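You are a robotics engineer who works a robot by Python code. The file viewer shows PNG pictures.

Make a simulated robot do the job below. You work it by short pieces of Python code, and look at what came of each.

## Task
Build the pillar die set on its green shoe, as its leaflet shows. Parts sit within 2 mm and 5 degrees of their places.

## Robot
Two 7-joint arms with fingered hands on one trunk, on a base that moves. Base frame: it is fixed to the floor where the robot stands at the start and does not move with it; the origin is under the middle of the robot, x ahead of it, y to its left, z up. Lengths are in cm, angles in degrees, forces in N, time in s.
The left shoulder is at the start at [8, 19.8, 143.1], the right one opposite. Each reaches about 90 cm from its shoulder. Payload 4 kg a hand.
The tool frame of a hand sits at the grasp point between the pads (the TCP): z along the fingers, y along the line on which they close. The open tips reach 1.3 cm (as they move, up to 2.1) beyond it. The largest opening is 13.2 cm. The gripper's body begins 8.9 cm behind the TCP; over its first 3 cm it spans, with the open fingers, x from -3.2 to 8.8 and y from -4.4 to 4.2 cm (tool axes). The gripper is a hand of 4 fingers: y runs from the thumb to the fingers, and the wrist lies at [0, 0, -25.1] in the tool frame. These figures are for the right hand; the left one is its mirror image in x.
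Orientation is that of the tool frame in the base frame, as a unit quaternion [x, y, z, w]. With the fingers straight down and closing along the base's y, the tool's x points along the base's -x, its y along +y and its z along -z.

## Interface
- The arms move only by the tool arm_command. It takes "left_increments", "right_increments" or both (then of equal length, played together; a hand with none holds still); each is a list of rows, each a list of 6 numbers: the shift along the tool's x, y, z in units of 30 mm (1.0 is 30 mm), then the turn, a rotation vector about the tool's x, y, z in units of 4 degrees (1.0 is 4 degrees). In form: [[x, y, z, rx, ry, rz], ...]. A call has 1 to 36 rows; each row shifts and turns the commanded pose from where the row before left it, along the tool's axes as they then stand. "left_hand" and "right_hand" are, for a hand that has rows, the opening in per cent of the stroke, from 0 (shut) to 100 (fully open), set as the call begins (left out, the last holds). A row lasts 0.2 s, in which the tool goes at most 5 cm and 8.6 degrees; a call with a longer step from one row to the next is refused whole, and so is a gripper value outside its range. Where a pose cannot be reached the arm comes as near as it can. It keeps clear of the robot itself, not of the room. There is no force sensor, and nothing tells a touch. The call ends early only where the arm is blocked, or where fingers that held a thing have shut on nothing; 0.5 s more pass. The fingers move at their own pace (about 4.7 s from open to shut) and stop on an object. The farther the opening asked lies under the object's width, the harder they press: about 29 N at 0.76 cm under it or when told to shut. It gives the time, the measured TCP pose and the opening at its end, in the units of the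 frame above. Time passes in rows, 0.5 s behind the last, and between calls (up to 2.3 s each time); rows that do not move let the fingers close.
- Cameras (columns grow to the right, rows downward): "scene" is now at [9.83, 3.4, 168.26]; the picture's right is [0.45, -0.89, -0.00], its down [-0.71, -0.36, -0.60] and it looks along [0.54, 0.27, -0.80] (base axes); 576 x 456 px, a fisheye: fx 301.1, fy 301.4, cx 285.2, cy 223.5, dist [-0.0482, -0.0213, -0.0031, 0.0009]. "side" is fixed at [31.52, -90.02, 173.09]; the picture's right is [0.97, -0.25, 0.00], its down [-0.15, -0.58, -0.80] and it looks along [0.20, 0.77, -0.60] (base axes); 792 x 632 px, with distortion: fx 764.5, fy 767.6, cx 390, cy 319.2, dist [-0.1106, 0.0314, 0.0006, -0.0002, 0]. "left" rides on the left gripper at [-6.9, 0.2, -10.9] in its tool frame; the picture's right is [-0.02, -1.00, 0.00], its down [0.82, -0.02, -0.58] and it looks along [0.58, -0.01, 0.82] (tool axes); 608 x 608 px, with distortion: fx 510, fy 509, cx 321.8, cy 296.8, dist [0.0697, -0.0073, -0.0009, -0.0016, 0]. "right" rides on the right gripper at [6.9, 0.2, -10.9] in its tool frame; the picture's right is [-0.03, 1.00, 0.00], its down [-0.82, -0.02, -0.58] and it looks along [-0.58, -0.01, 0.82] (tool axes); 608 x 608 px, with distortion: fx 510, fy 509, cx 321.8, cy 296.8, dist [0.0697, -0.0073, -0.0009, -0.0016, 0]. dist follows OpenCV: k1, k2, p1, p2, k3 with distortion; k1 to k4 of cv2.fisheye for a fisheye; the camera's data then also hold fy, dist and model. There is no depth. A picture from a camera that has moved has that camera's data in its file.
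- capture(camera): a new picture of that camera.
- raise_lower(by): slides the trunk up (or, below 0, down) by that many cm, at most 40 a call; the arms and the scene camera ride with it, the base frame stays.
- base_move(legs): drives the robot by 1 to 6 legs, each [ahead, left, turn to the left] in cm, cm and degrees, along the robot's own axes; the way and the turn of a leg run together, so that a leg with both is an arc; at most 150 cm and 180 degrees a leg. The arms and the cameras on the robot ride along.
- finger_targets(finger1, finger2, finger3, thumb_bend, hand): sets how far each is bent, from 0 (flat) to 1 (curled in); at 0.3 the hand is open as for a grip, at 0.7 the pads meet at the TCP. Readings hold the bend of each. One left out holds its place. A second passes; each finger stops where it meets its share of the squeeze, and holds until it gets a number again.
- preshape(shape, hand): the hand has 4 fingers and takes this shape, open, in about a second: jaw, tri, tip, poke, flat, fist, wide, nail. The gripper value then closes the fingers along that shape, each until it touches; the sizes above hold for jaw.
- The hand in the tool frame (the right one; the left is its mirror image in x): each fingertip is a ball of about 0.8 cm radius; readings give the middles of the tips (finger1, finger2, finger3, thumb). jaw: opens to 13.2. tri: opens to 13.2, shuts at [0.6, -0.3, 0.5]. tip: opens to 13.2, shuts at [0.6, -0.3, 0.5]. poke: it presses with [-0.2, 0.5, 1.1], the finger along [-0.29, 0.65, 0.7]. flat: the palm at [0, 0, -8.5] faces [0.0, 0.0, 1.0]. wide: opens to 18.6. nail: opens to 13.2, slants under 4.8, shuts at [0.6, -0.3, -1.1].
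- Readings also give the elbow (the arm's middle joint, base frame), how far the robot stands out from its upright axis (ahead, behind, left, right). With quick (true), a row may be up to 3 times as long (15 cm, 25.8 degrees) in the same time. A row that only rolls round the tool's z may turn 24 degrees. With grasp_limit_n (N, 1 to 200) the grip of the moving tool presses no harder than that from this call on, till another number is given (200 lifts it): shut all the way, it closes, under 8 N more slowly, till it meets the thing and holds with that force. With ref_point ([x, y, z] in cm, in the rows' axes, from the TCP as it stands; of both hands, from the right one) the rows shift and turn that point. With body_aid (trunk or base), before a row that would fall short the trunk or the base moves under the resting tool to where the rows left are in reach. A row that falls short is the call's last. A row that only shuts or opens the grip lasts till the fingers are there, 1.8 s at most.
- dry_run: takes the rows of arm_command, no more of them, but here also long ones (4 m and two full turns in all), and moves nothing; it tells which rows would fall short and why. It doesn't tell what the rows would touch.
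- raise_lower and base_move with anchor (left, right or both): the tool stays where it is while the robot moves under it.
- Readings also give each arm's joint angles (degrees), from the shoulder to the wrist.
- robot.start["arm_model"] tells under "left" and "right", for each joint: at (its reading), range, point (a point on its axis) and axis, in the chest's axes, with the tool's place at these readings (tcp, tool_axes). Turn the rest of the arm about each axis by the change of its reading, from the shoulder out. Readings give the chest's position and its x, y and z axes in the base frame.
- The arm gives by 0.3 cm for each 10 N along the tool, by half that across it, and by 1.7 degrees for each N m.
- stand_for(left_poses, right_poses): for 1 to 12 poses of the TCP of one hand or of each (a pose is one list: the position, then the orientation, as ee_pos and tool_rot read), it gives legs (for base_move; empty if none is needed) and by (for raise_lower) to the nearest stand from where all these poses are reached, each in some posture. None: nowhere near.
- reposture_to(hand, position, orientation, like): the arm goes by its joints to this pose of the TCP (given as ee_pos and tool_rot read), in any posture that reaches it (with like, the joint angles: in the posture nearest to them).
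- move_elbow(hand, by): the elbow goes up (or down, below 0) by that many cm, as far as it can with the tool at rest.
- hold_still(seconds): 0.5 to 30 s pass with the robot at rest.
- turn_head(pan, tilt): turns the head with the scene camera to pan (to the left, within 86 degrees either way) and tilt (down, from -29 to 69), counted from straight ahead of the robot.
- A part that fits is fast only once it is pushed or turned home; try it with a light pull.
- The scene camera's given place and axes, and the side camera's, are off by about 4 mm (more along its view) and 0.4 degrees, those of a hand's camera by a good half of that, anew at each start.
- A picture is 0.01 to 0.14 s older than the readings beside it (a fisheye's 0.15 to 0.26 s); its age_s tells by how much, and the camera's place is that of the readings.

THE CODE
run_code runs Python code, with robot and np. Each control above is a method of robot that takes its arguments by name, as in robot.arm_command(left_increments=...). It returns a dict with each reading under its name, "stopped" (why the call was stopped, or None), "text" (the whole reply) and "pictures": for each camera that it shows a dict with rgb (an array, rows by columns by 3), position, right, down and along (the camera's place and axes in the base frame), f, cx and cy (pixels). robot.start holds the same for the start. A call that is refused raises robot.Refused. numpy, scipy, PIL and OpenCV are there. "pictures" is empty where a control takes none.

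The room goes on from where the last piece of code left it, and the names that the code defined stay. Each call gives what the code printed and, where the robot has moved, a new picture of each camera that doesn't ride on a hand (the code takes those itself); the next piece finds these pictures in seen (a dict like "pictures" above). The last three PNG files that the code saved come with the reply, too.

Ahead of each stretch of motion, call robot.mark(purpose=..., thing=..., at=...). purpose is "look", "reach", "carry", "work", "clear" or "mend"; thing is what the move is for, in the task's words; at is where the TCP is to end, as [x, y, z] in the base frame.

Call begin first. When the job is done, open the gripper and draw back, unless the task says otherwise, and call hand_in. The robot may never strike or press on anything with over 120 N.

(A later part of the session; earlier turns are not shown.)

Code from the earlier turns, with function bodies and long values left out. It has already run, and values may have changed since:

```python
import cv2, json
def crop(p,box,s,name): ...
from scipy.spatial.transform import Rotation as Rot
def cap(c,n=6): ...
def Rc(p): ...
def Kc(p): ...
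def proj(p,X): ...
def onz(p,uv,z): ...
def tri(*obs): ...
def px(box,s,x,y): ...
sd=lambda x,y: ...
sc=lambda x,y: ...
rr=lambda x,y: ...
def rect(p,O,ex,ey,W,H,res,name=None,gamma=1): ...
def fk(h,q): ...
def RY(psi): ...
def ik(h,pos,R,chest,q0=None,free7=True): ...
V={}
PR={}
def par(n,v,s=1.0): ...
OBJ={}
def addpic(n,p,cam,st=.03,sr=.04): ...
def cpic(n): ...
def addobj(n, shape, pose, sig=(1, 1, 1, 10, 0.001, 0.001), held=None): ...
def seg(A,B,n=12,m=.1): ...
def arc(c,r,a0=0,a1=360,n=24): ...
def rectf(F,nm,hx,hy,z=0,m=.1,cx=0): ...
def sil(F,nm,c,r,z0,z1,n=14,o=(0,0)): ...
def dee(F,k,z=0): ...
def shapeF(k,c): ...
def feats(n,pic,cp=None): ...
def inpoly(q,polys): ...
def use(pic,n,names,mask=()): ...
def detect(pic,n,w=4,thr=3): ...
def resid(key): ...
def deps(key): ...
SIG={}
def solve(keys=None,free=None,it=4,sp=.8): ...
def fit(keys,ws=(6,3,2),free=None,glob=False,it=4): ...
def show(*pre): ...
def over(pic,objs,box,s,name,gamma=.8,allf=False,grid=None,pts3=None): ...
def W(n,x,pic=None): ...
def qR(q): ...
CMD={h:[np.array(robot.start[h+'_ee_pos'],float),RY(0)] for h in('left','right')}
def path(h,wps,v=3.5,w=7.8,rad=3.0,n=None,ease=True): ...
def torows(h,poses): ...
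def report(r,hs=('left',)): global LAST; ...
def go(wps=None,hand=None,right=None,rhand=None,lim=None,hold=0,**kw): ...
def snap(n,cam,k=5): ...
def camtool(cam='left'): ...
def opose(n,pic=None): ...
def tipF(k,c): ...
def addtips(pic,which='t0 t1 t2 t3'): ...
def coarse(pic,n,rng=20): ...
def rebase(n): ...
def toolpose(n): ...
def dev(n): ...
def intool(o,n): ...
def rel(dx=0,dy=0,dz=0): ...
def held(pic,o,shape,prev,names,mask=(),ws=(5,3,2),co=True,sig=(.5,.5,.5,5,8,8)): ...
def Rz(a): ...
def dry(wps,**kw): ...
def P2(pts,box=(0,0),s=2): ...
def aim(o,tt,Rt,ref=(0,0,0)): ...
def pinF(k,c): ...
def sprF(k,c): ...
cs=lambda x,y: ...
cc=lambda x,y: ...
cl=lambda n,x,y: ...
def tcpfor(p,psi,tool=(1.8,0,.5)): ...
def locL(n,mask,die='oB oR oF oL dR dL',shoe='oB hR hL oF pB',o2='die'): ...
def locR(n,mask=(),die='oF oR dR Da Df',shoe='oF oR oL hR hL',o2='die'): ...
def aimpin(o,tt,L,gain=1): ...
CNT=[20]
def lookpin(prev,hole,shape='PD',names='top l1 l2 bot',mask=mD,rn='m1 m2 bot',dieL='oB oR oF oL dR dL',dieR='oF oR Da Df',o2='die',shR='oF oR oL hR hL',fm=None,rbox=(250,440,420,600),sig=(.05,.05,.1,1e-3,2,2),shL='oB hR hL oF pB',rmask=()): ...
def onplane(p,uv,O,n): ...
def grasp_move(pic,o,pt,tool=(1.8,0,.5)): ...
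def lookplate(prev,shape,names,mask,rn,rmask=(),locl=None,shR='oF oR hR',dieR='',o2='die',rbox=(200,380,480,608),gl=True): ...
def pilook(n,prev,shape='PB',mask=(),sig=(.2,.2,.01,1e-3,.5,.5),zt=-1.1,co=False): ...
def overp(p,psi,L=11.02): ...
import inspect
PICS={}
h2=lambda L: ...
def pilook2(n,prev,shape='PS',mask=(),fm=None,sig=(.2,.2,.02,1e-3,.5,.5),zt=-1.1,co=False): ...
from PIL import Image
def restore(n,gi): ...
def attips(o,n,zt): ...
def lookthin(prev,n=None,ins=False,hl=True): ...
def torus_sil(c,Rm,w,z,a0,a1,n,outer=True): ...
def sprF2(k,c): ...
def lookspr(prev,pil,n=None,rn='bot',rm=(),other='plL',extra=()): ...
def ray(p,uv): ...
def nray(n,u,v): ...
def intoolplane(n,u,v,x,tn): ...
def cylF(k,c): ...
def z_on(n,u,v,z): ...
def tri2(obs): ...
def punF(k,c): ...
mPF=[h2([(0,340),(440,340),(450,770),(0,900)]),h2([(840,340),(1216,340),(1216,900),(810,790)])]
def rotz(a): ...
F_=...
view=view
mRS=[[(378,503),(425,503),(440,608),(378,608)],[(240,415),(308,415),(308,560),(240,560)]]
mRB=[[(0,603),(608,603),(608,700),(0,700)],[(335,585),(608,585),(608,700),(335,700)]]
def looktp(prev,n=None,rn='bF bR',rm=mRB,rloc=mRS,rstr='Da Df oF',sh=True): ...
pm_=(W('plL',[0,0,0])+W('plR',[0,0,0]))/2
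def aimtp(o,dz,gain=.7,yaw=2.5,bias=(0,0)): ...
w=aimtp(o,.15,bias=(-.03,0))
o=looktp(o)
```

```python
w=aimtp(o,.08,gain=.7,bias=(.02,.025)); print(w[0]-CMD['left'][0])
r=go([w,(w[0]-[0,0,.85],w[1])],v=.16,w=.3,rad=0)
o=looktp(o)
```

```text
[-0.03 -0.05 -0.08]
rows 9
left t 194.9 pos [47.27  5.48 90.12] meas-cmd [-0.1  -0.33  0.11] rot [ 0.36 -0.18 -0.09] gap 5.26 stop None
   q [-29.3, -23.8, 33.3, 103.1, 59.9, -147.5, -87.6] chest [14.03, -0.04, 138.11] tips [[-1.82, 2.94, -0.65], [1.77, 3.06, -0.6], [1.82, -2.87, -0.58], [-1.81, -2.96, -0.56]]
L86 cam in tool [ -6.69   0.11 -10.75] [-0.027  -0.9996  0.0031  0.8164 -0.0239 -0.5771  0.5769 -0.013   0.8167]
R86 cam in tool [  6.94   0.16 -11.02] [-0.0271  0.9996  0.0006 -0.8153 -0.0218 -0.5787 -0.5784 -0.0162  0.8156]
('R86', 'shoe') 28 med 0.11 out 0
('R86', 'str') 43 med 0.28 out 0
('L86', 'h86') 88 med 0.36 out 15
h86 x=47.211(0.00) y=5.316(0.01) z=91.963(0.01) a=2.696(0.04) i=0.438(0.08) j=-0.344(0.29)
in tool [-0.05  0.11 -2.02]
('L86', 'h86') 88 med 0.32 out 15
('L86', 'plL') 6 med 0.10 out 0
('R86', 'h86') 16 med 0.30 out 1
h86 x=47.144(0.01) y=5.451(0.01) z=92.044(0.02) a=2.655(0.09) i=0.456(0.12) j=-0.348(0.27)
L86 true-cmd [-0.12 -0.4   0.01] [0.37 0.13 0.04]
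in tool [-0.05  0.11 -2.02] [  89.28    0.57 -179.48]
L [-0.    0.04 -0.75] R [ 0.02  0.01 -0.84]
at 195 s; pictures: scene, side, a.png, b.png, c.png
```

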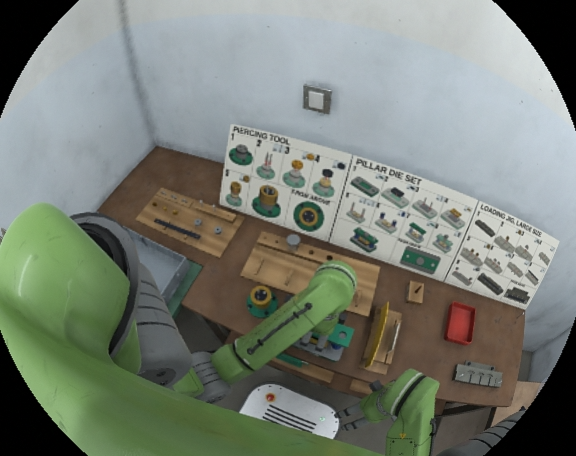

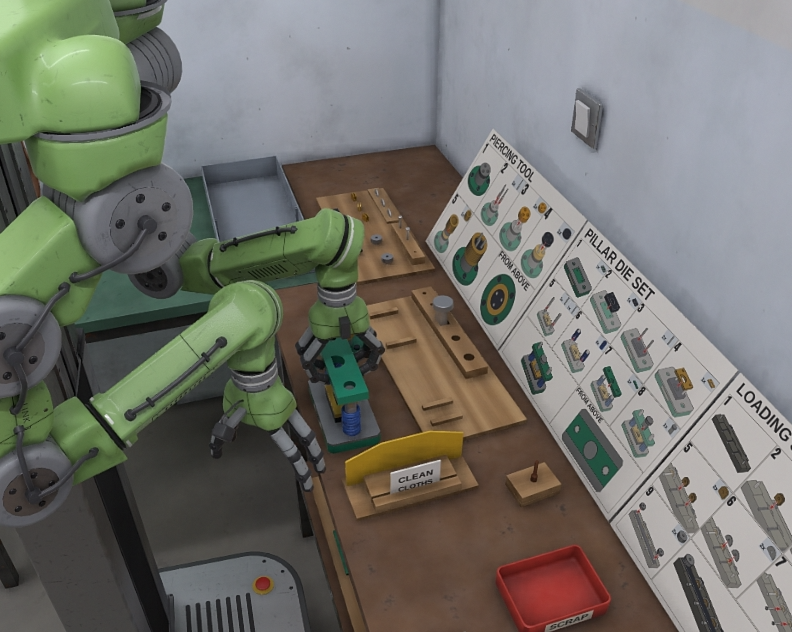

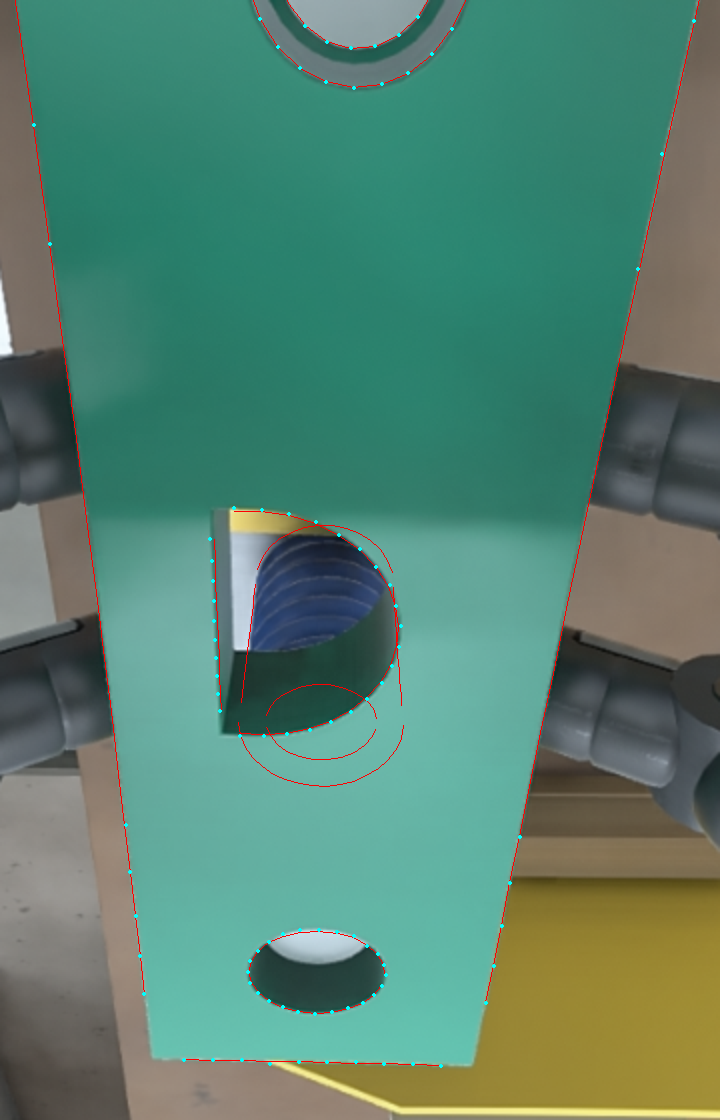

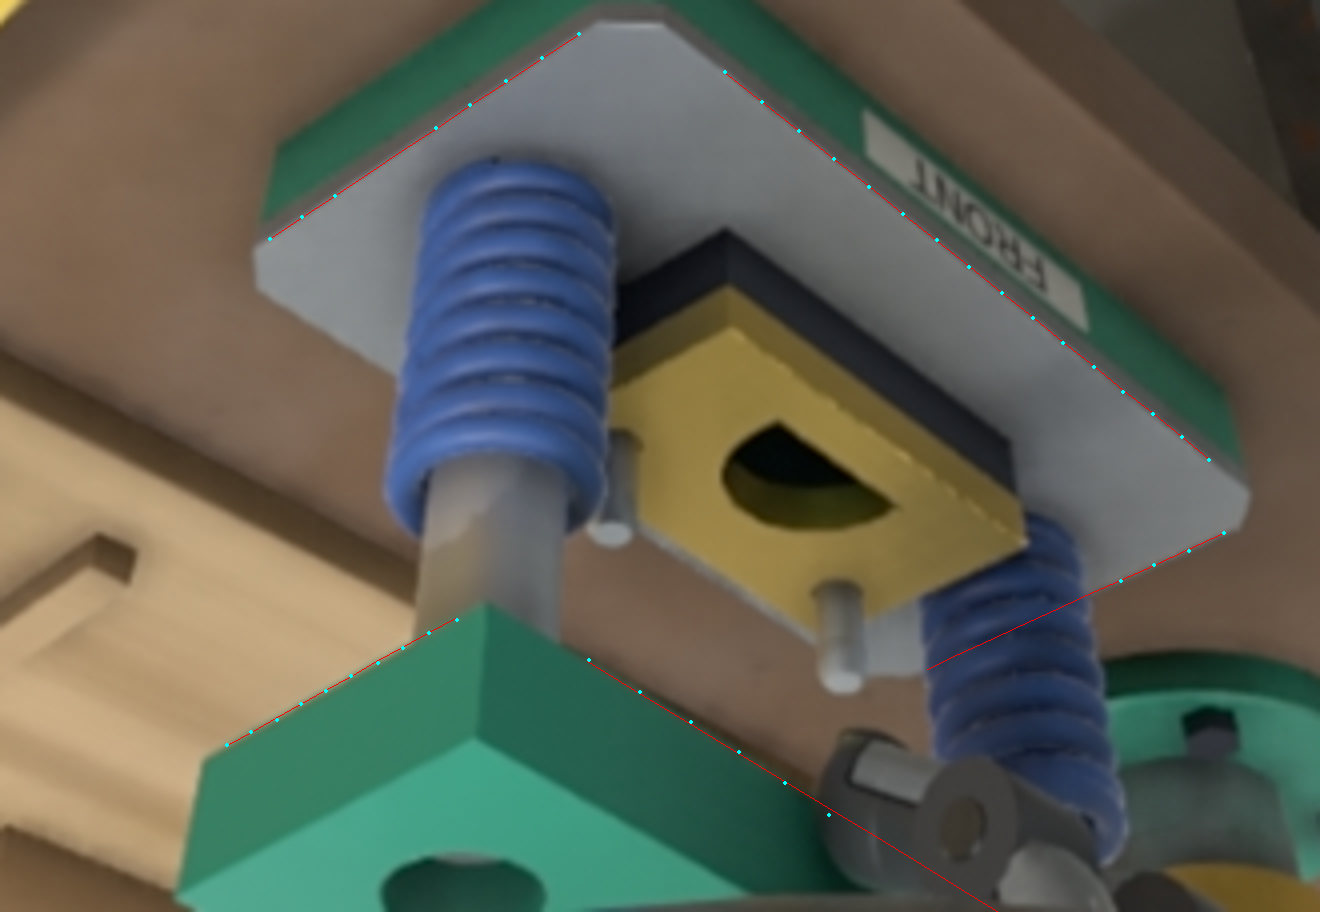

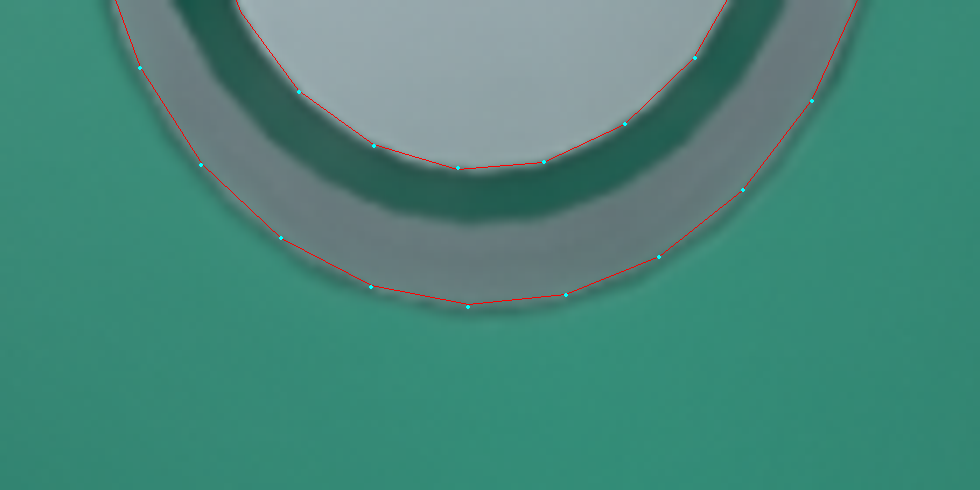

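```python
def looktp2(prev):
    CNT[0]+=1; n=CNT[0]; snap(f'L{n}','left'); snap(f'R{n}','right'); l,r_,o=f'L{n}',f'R{n}',f'h{n}'
    locR(r_,[[(345,470),(608,470),(608,608),(345,608)],[(240,415),(308,415),(308,560),(240,560)]],'','oF oR','str')
    held(l,o,'TP',prev,'oF oB Da Df oR',mPF+[[(260,450),(355,450),(355,608),(260,608)]],co=False,ws=(7,4,2),sig=(.1,.1,.1,1,1,1))
    use(l,'plL','top'); use(r_,'plR','top'); use(r_,o,'bR oR oF bF',[[(345,400),(608,400),(608,700),(345,700)],mRB[0]]); ks=[(l,o),(l,'plL'),(r_,o),(r_,'shoe'),(r_,'plR')]
    fit(ks,(7,4,2),[o,l,r_]); show(o); dev(l); ti,Ri=intool(o,l); print('in tool',ti,np.degrees(Rot.from_matrix(Ri).as_euler('zyx')))
    print('L',W(o,[0,6.223,-1.6])-W('plL',[0,0,0]),'R',W(o,[0,-6.223,-1.6])-W('plR',[0,0,0]))
    over(l,[o,'plL'],(0,0,608,608),2,'a.png'); over(r_,['shoe',o,'plR'],(150,380,480,608),4,'b.png'); return o
w=aimtp(o,-2.6,gain=.4); r=go([w],v=.35)
o=looktp2(o)
ti=intool(o,f'L{CNT[0]}')[0]
if abs(V[o+'.z']-90.24)<.2 and abs(ti[2]+2.02)<.12:
    r=go([rel(0,0,88.57-V[o+'.z']-.02)],v=.35); o=looktp2(o)
```

```text
rows 7
left t 196.8 pos [47.28  5.28 88.24] meas-cmd [-0.08 -0.49  0.04] rot [ 0.13  0.08 -0.03] gap 5.26 stop None
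   q [-29.0, -22.3, 29.1, 103.1, 56.1, -142.0, -92.0] chest [14.03, -0.02, 138.11] tips [[-1.82, 2.94, -0.65], [1.77, 3.06, -0.6], [1.82, -2.87, -0.58], [-1.81, -2.96, -0.56]]
L87 cam in tool [ -7.02   0.18 -10.87] [-0.0265 -0.9996  0.0025  0.8161 -0.0231 -0.5775  0.5773 -0.0132  0.8164]
R87 cam in tool [  6.93   0.16 -11.02] [-0.0271  0.9996  0.0006 -0.8153 -0.0217 -0.5786 -0.5784 -0.0162  0.8156]
('R87', 'shoe') 19 med 0.11 out 0
('L87', 'h87') 49 med 0.41 out 13
h87 x=47.154(0.01) y=5.484(0.01) z=90.230(0.02) a=2.669(0.06) i=0.012(0.10) j=0.197(0.34)
in tool [-0.07  0.11 -2.05]
('L87', 'h87') 49 med 0.51 out 13
('L87', 'plL') 8 med 0.12 out 0
('R87', 'h87') 29 med 0.32 out 0
('R87', 'shoe') 19 med 0.13 out 0
('R87', 'plR') 19 med 0.31 out 1
h87 x=47.140(0.01) y=5.457(0.01) z=90.177(0.02) a=2.659(0.10) i=0.049(0.13) j=0.053(0.27)
L87 true-cmd [-0.12 -0.4  -0.07] [0.14 0.33 0.12]
in tool [-0.07  0.11 -2.04] [  89.27    0.58 -179.54]
L [-0.02  0.04 -2.66] R [ 0.01  0.01 -2.66]
rows 7
left t 198.7 pos [47.26  5.34 86.63] meas-cmd [-0.1  -0.43  0.05] rot [ 0.13  0.08 -0.03] gap 5.26 stop None
   q [-29.0, -21.2, 26.1, 102.7, 52.6, -137.3, -95.5] chest [14.03, -0.03, 138.11] tips [[-1.79, 2.97, -0.74], [1.77, 3.06, -0.6], [1.82, -2.87, -0.58], [-1.81, -2.96, -0.56]]
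L88 cam in tool [ -6.94   0.15 -10.89] [-0.0274 -0.9996  0.0013  0.8167 -0.0231 -0.5766  0.5765 -0.0147  0.817 ]
R88 cam in tool [  6.94   0.16 -11.02] [-0.0271  0.9996  0.0007 -0.8153 -0.0217 -0.5786 -0.5784 -0.0162  0.8156]
('R88', 'shoe') 19 med 0.12 out 0
('L88', 'h88') 49 med 0.47 out 10
h88 x=47.182(0.01) y=5.460(0.01) z=88.625(0.02) a=2.778(0.06) i=-0.073(0.10) j=0.295(0.33)
in tool [-0.06  0.11 -2.04]
('L88', 'h88') 49 med 0.51 out 5
('L88', 'plL') 10 med 0.17 out 0
('R88', 'h88') 30 med 0.19 out 0
('R88', 'shoe') 19 med 0.09 out 0
('R88', 'plR') 20 med 0.20 out 3
h88 x=47.116(0.01) y=5.464(0.02) z=88.607(0.02) a=2.844(0.11) i=0.158(0.14) j=0.129(0.28)
L88 true-cmd [-0.14 -0.41 -0.04] [0.22 0.27 0.14]
in tool [-0.08  0.12 -2.07] [  89.44    0.62 -179.67]
L [-0.06  0.05 -4.22] R [-0.    0.02 -4.24]
at 199 s; pictures: scene, side, a.png, b.png
```

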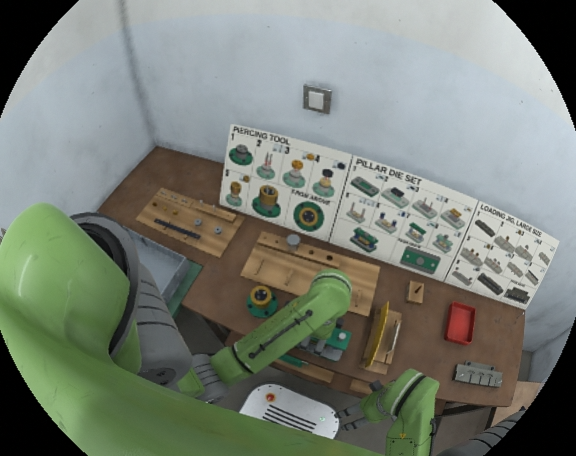

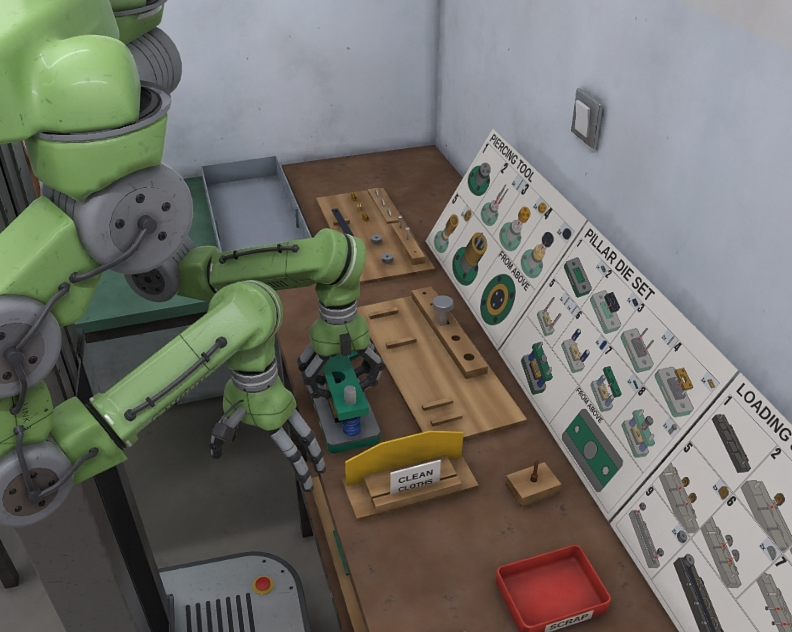

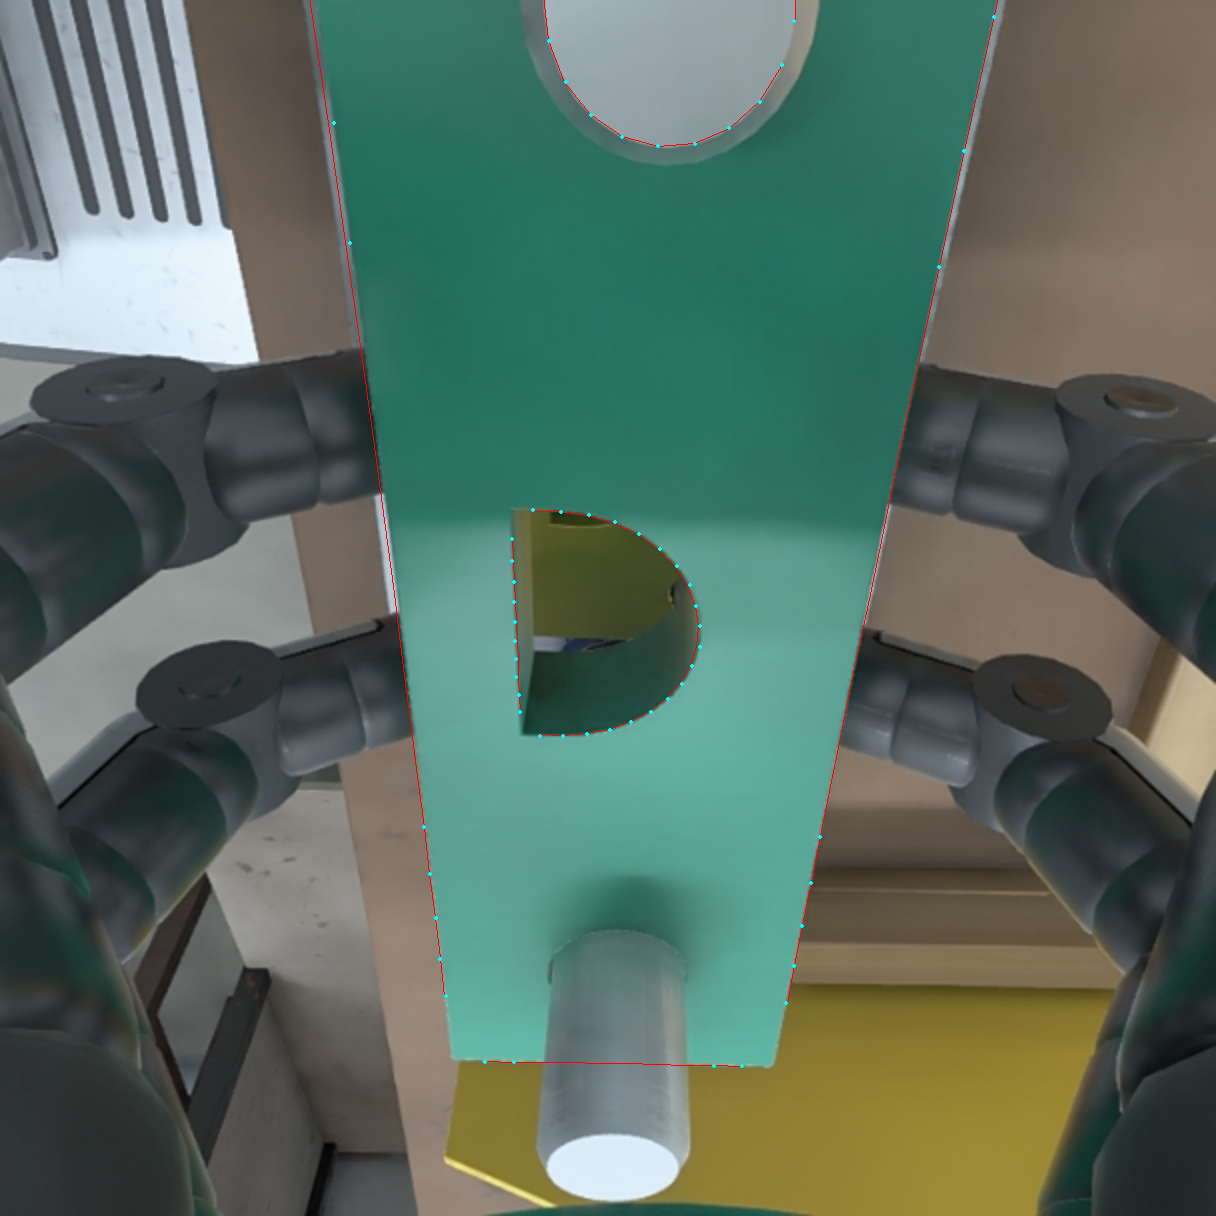

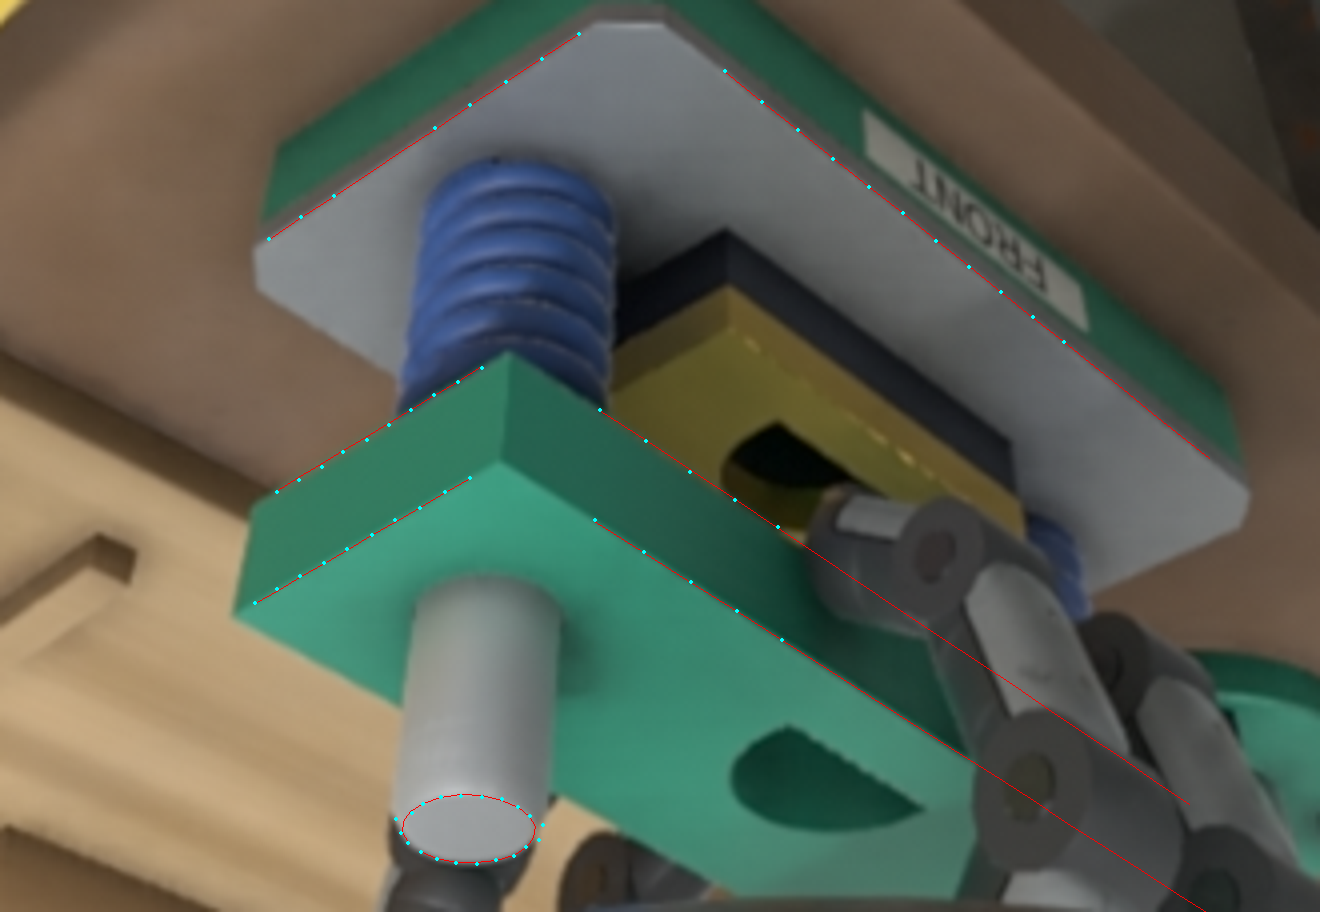

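```python
addobj('tp','TP',[47.14,5.45,88.57,2.6,0,0],sig=(.1,.1,.1,.5,.5,.5))
psiU=-264.0
tg=np.array([70.81,23.6,89.3])+[.1,.4,.05]
wp=[rel(0,0,7.3),([62,17,93.6],-266),(tg+[0,0,2.5],psiU),(tg,psiU)]
ok=dry(wp+[(tg-[0,0,3.8],psiU)],v=3,rad=1.3); print(ok)
if ok:
    robot.mark(purpose='clear',thing='top plate',at=list(rel(0,0,7.3)[0]))
    r=go([rel(0,0,-.04)],hand=50,hold=4)
    if min(abs(t_[1]) for t_ in r['left_fingertips'])>3.6:
        robot.mark(purpose='reach',thing='punch',at=list(tg-[0,0,3.75]))
        r=go(wp,v=3,rad=1.3)
    CNT[0]+=1; n=CNT[0]; snap(f'L{n}','left'); snap(f'R{n}','right')
    over(f'L{n}',['pu0'],(0,0,608,608),2,'a.png',allf=True)
    r_=f'R{n}'; locR(r_,[[(240,415),(308,415),(308,560),(240,560)],[(378,503),(425,503),(440,608),(378,608)]],'','oF oR oL','str'); use(r_,'tp','bR oR oF bF Da Df',[mRB[0]]); fit([(r_,'tp')],(5,3,2),['tp']); show('tp')
    over(r_,['shoe','tp'],(150,380,480,608),4,'b.png')
```

```text
True
rows 5
left t 201.2 pos [47.28  5.3  86.64] meas-cmd [-0.08 -0.47  0.1 ] rot [ 0.13  0.08 -0.03] gap 6.6 stop None
   q [-29.0, -21.1, 25.8, 102.6, 52.2, -136.8, -95.8] chest [13.87, -0.13, 138.09] tips [[-1.77, 4.11, 0.11], [1.84, 4.1, 0.19], [1.87, -4.04, 0.09], [-1.79, -4.07, 0.19]]
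rows 15
left t 204.7 pos [70.81 23.51 89.43] meas-cmd [-0.1  -0.49  0.08] rot [ 0.08  0.09 -0.25] gap 6.6 stop None
   q [4.5, 21.4, 13.1, 69.4, 47.5, -131.0, -131.0] chest [13.9, -0.03, 138.13] tips [[-1.77, 4.11, 0.11], [1.84, 4.1, 0.19], [1.79, -4.13, 0.12], [-1.79, -4.07, 0.19]]
L89 cam in tool [ -6.88   0.17 -10.79] [-0.0247 -0.9997 -0.0002  0.8177 -0.0201 -0.5753  0.5751 -0.0144  0.818 ]
R89 cam in tool [  6.93   0.15 -11.02] [-0.0269  0.9996  0.0008 -0.8154 -0.0215 -0.5785 -0.5783 -0.0162  0.8157]
('R89', 'shoe') 28 med 0.11 out 0
('R89', 'tp') 81 med 0.18 out 0
tp x=47.149(0.04) y=5.494(0.05) z=88.588(0.04) a=2.744(0.23) i=0.170(0.18) j=0.026(0.29)
at 205 s; pictures: scene, side, a.png, b.png
```

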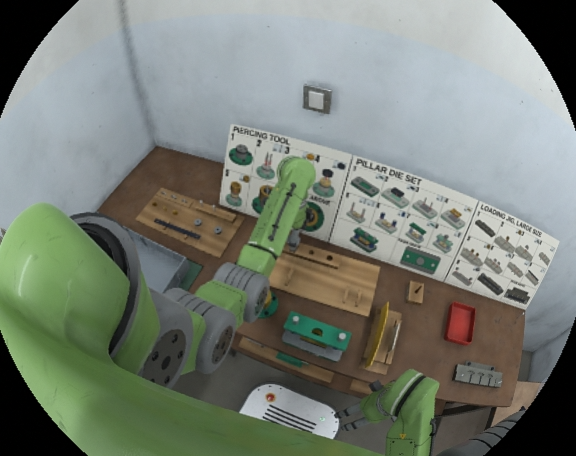

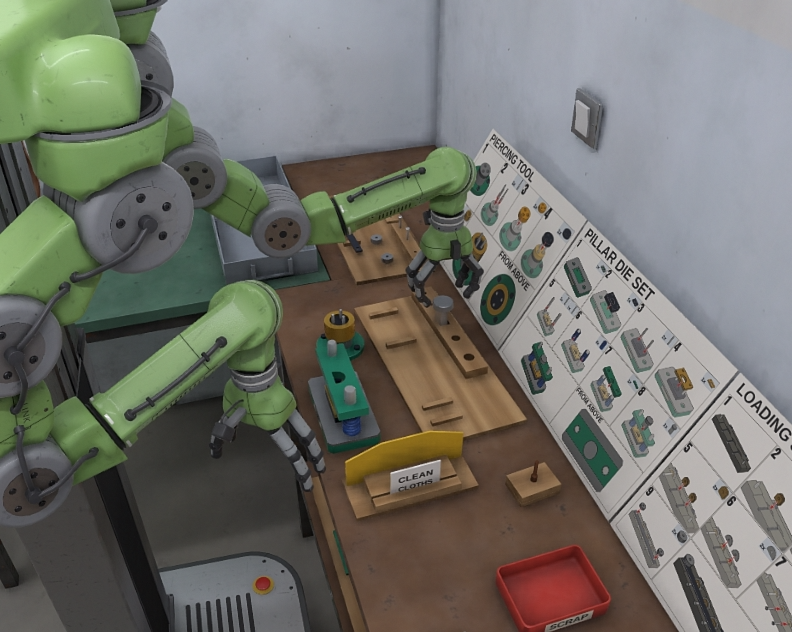

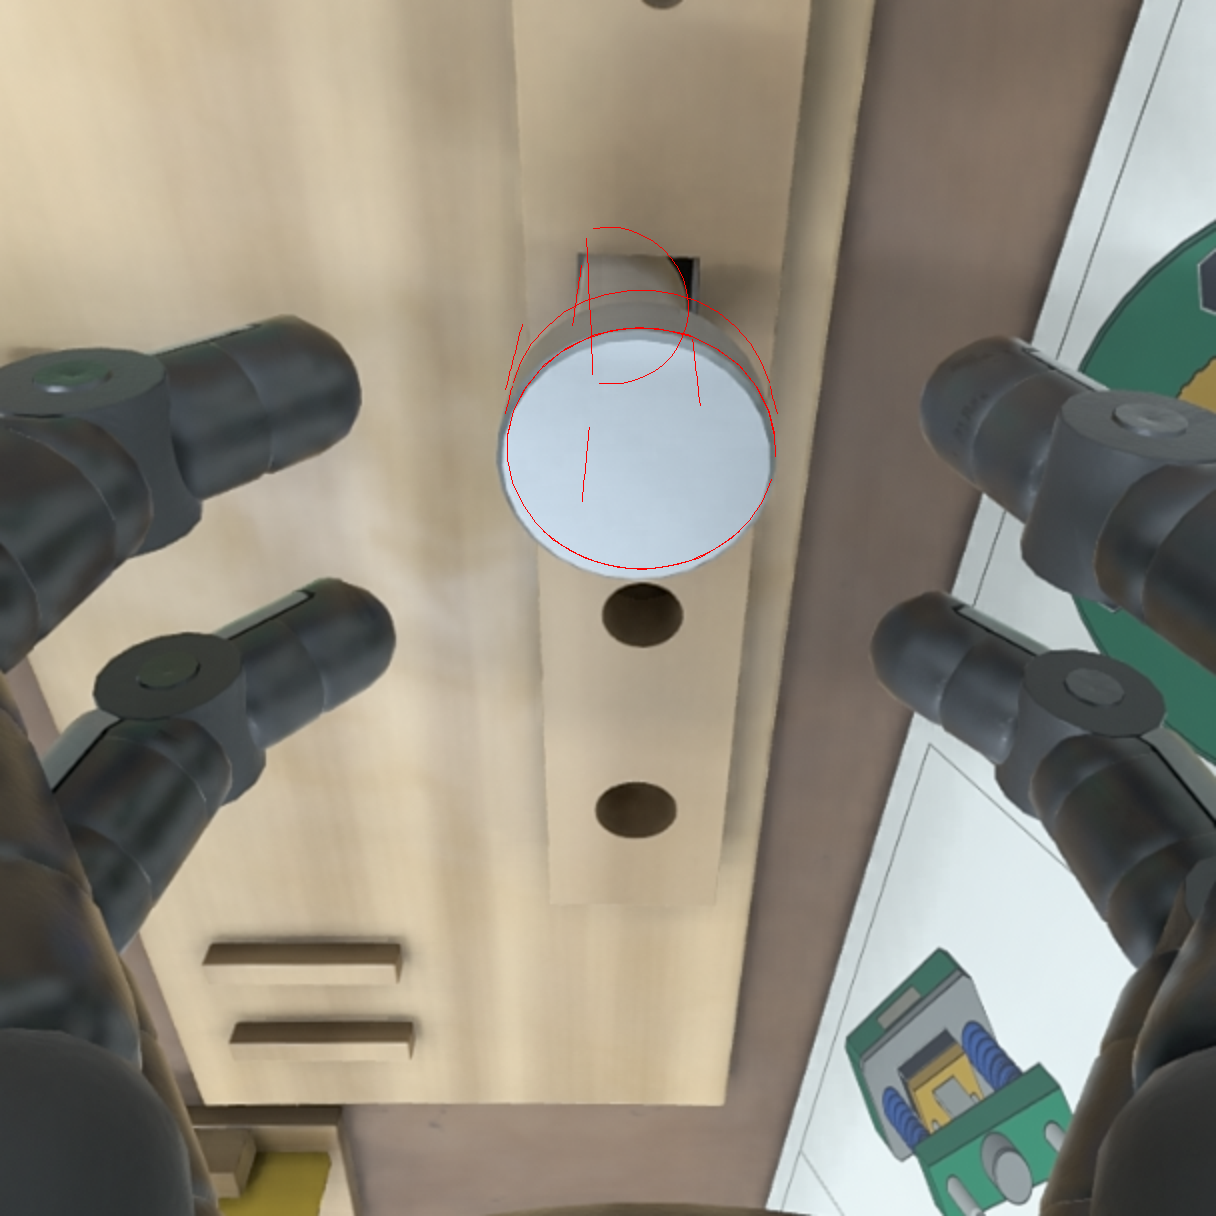

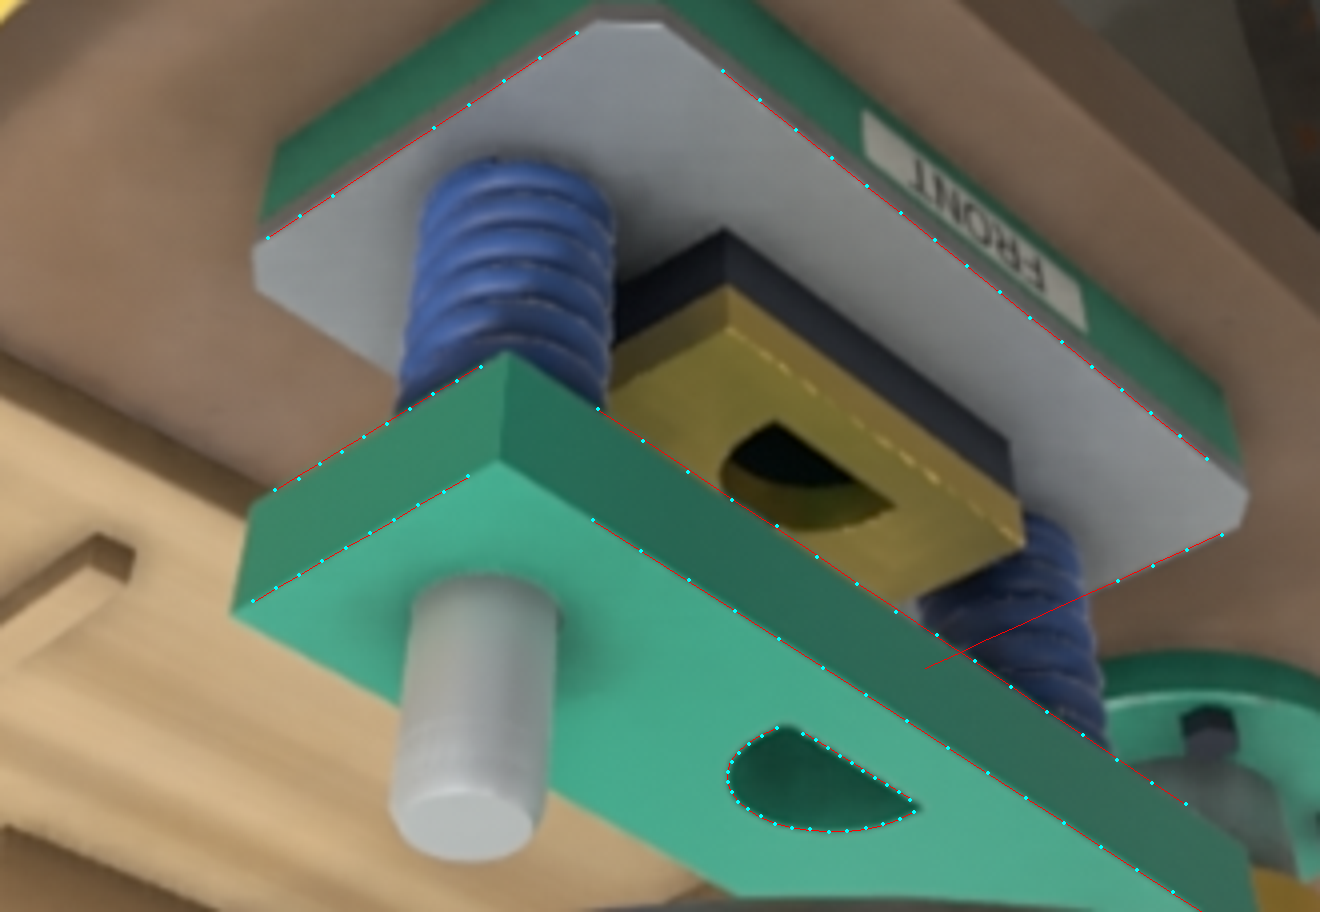

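```python
V['pu0.a']=6; PR['pu0.a']=(6,2); par('PU.Df',-.95,.05); par('PU.Dx',-.55,.05); par('PU.L',6.42,.1); par('PU.v',4.3,1e-3)
use('L89','pu0','tn tf h1 h2 hb'); coarse('L89','pu0'); solve([('L89','pu0')],['L89']); fit([('L89','pu0')],(3,2),['L89']); dev('L89'); print(intool('pu0','L89')[0])
over('L89',['pu0'],(230,110,410,310),5,'b.png')
w=grasp_move('L89','pu0',(0,0,0),(0,0.02,-1.62))
r=go([w],hand=27,v=.9)
CNT[0]+=1; n=f'L{CNT[0]}'; snap(n,'left')
use(n,'pu0','tn tf h1 h2 hb'); coarse(n,'pu0'); solve([(n,'pu0')],[n]); fit([(n,'pu0')],(3,2),[n]); dev(n); print(intool('pu0',n)[0])
over(n,['pu0'],(0,0,608,608),2,'a.png',allf=True)
```

```text
shift L89 pu0 [-3  6]
('L89', 'pu0') 51 med 0.16 out 1
L89 true-cmd [-0.05 -0.32 -0.1 ] [ 0.24  0.18 -0.2 ]
[0.08 0.06 2.03]
rows 6
left t 206.8 pos [70.71 23.54 85.7 ] meas-cmd [-0.16 -0.39  0.  ] rot [ 0.08  0.09 -0.16] gap 3.54 stop None
   q [4.5, 22.6, 8.8, 66.6, 41.5, -121.3, -137.0] chest [13.94, -0.02, 138.12] tips [[-1.83, 2.61, -1.1], [1.84, 2.58, -1.13], [1.75, -2.66, -1.07], [-1.78, -2.53, -1.03]]
L90 cam in tool [ -6.97   0.16 -10.77] [-0.0244 -0.9997  0.0002  0.8161 -0.02   -0.5776  0.5774 -0.0139  0.8163]
shift L90 pu0 [-5  2]
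('L90', 'pu0') 50 med 0.13 out 0
L90 true-cmd [-0.05 -0.26 -0.16] [ 0.05  0.18 -0.13]
[ 0.07  0.02 -1.69]
at 207 s; pictures: scene, side, b.png, a.png
```

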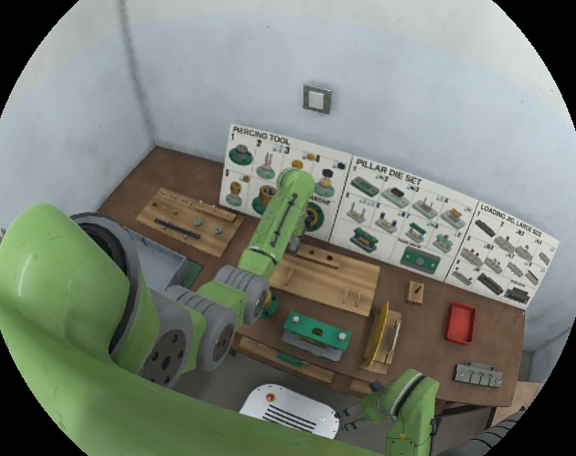

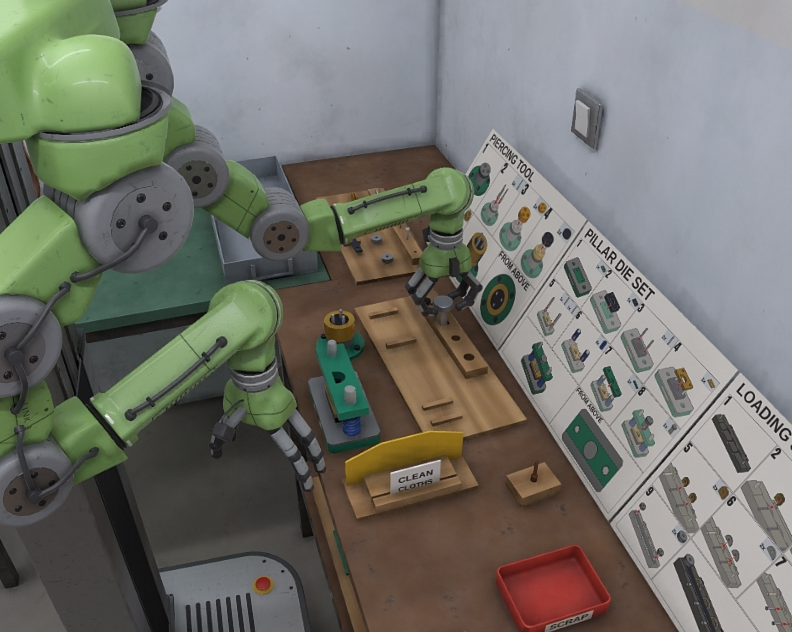

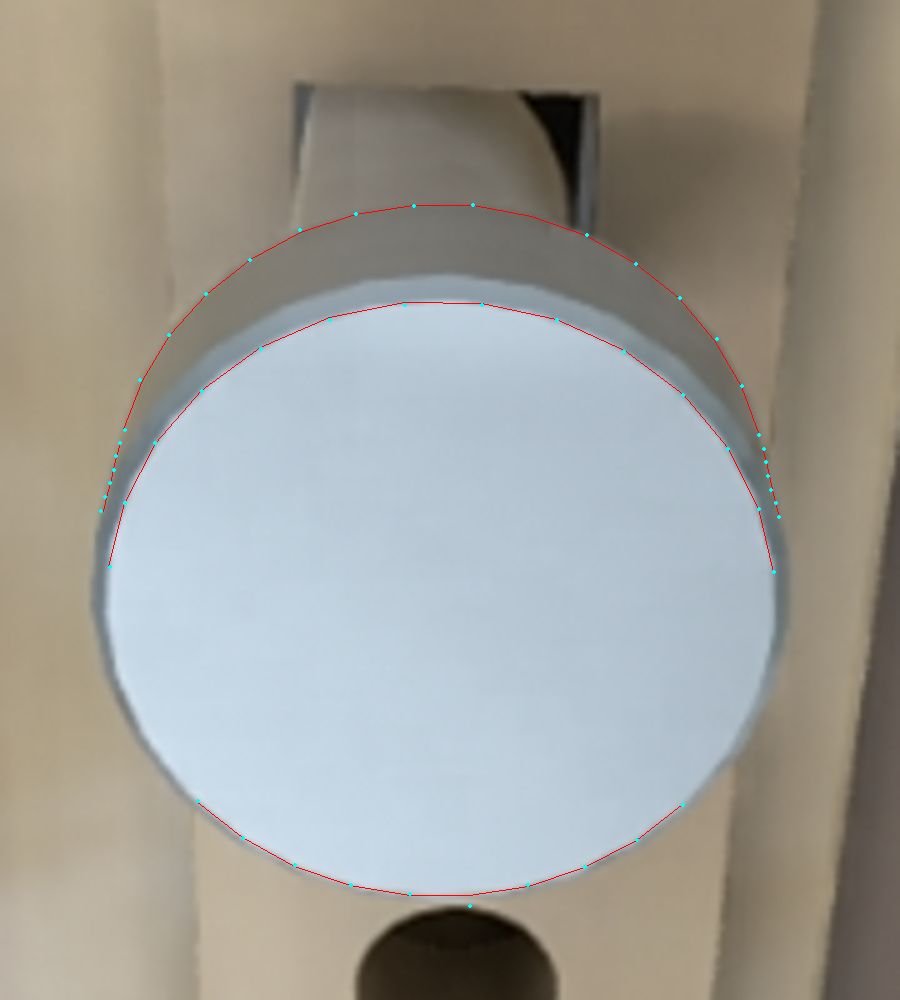

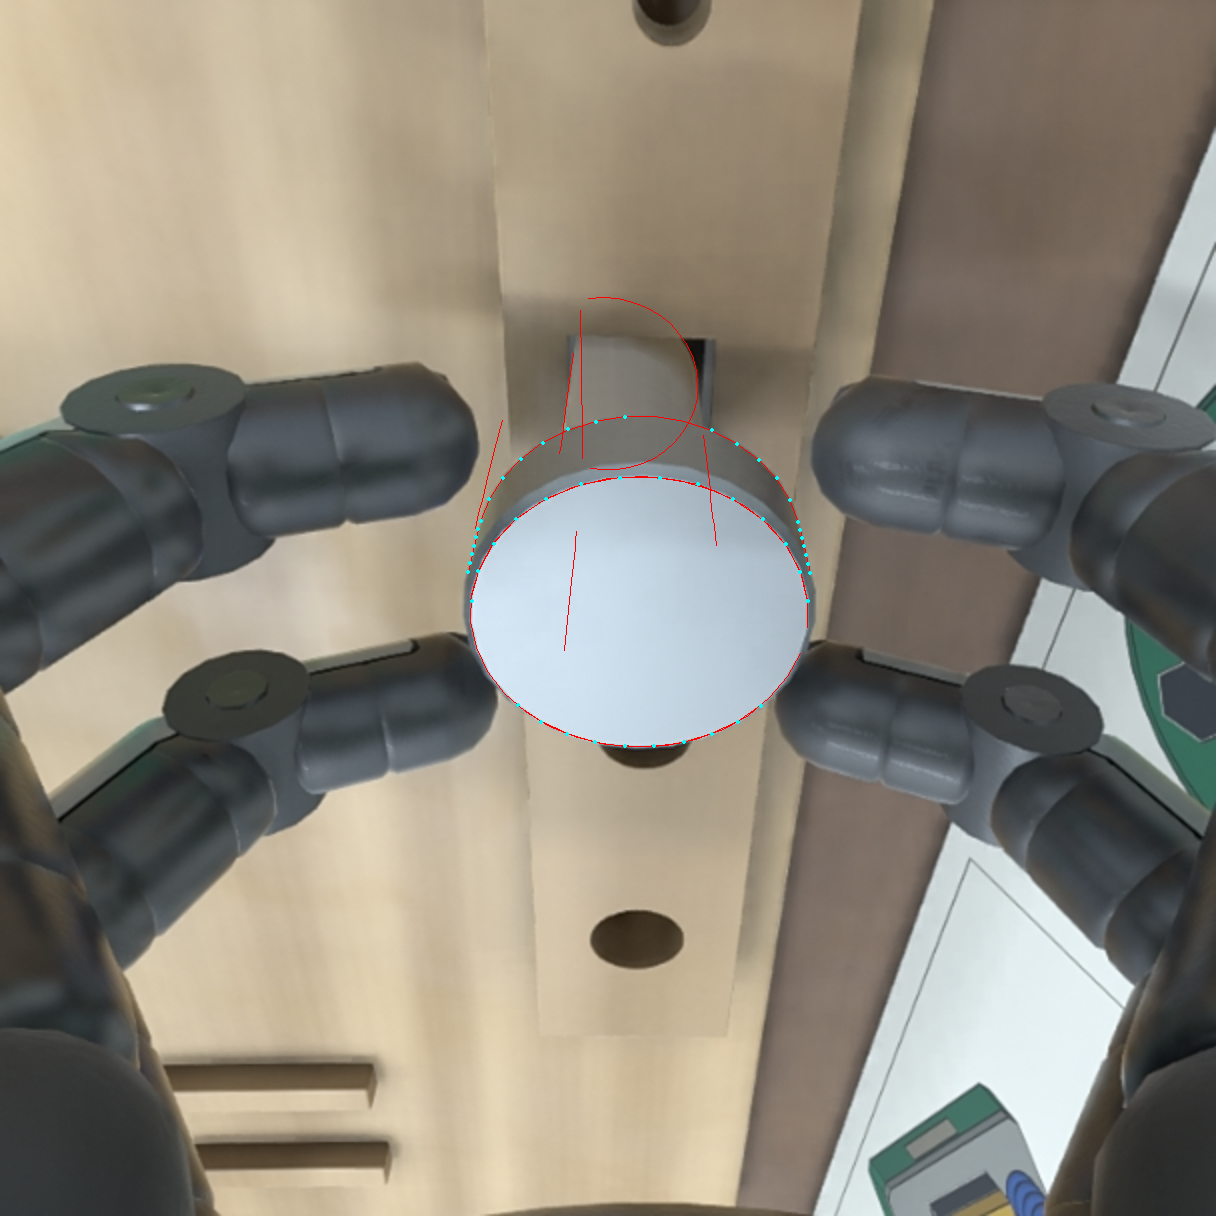

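```python
r=go([],hand=8,lim=26,hold=6)
robot.mark(purpose='carry',thing='punch',at=[46.9,5.45,88.6])
r=go([rel(0,0,1.0)],v=.22)
addobj('h90','PU',[V['pu0.'+k] for k in 'xyzaij'],held='L90')
CNT[0]+=1; n=f'L{CNT[0]}'; snap(n,'left')
mU=[h2([(300,360),(510,360),(555,410),(555,480),(500,530),(300,550)]),h2([(735,430),(780,370),(1000,375),(1000,555),(790,540),(735,480)])]
held(n,f'h{CNT[0]}','PU','h90','tn tf hb',mU,co=True,ws=(4,2),sig=(.3,.3,.3,1,2,2)); o=f'h{CNT[0]}'
over(n,[o],(0,0,608,608),2,'a.png',allf=True)
```

```text
rows 7
left t 209.4 pos [70.87 23.56 85.67] meas-cmd [-0.   -0.37 -0.03] rot [ 0.08  0.09 -0.16] gap 2.1 stop None
   q [4.6, 22.4, 8.9, 66.8, 41.6, -121.5, -137.0] chest [14.0, 0.01, 138.13] tips [[-1.77, 1.48, -1.26], [1.79, 1.73, -1.35], [1.74, -1.69, -1.33], [-1.87, -1.66, -1.28]]
rows 7
left t 211.8 pos [70.78 23.55 86.74] meas-cmd [-0.09 -0.38  0.04] rot [ 0.08  0.09 -0.25] gap 1.95 stop None
   q [4.4, 22.0, 10.3, 67.6, 43.1, -124.1, -135.3] chest [13.99, 0.03, 138.13] tips [[-1.85, 1.55, -1.42], [1.82, 1.55, -1.32], [1.74, -1.69, -1.33], [-1.83, -1.61, -1.31]]
L91 cam in tool [ -6.71   0.23 -10.82] [-0.0226 -0.9997  0.0022  0.818  -0.0197 -0.5749  0.5748 -0.0112  0.8182]
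shift L91 h91 [3 6]
('L91', 'h91') 30 med 0.14 out 0
h91 x=70.751(0.01) y=23.324(0.02) z=88.562(0.03) a=5.797(1.00) i=0.061(0.37) j=0.540(0.41)
in tool [ 0.05 -0.04 -1.95]
at 212 s; pictures: scene, side, a.png
```

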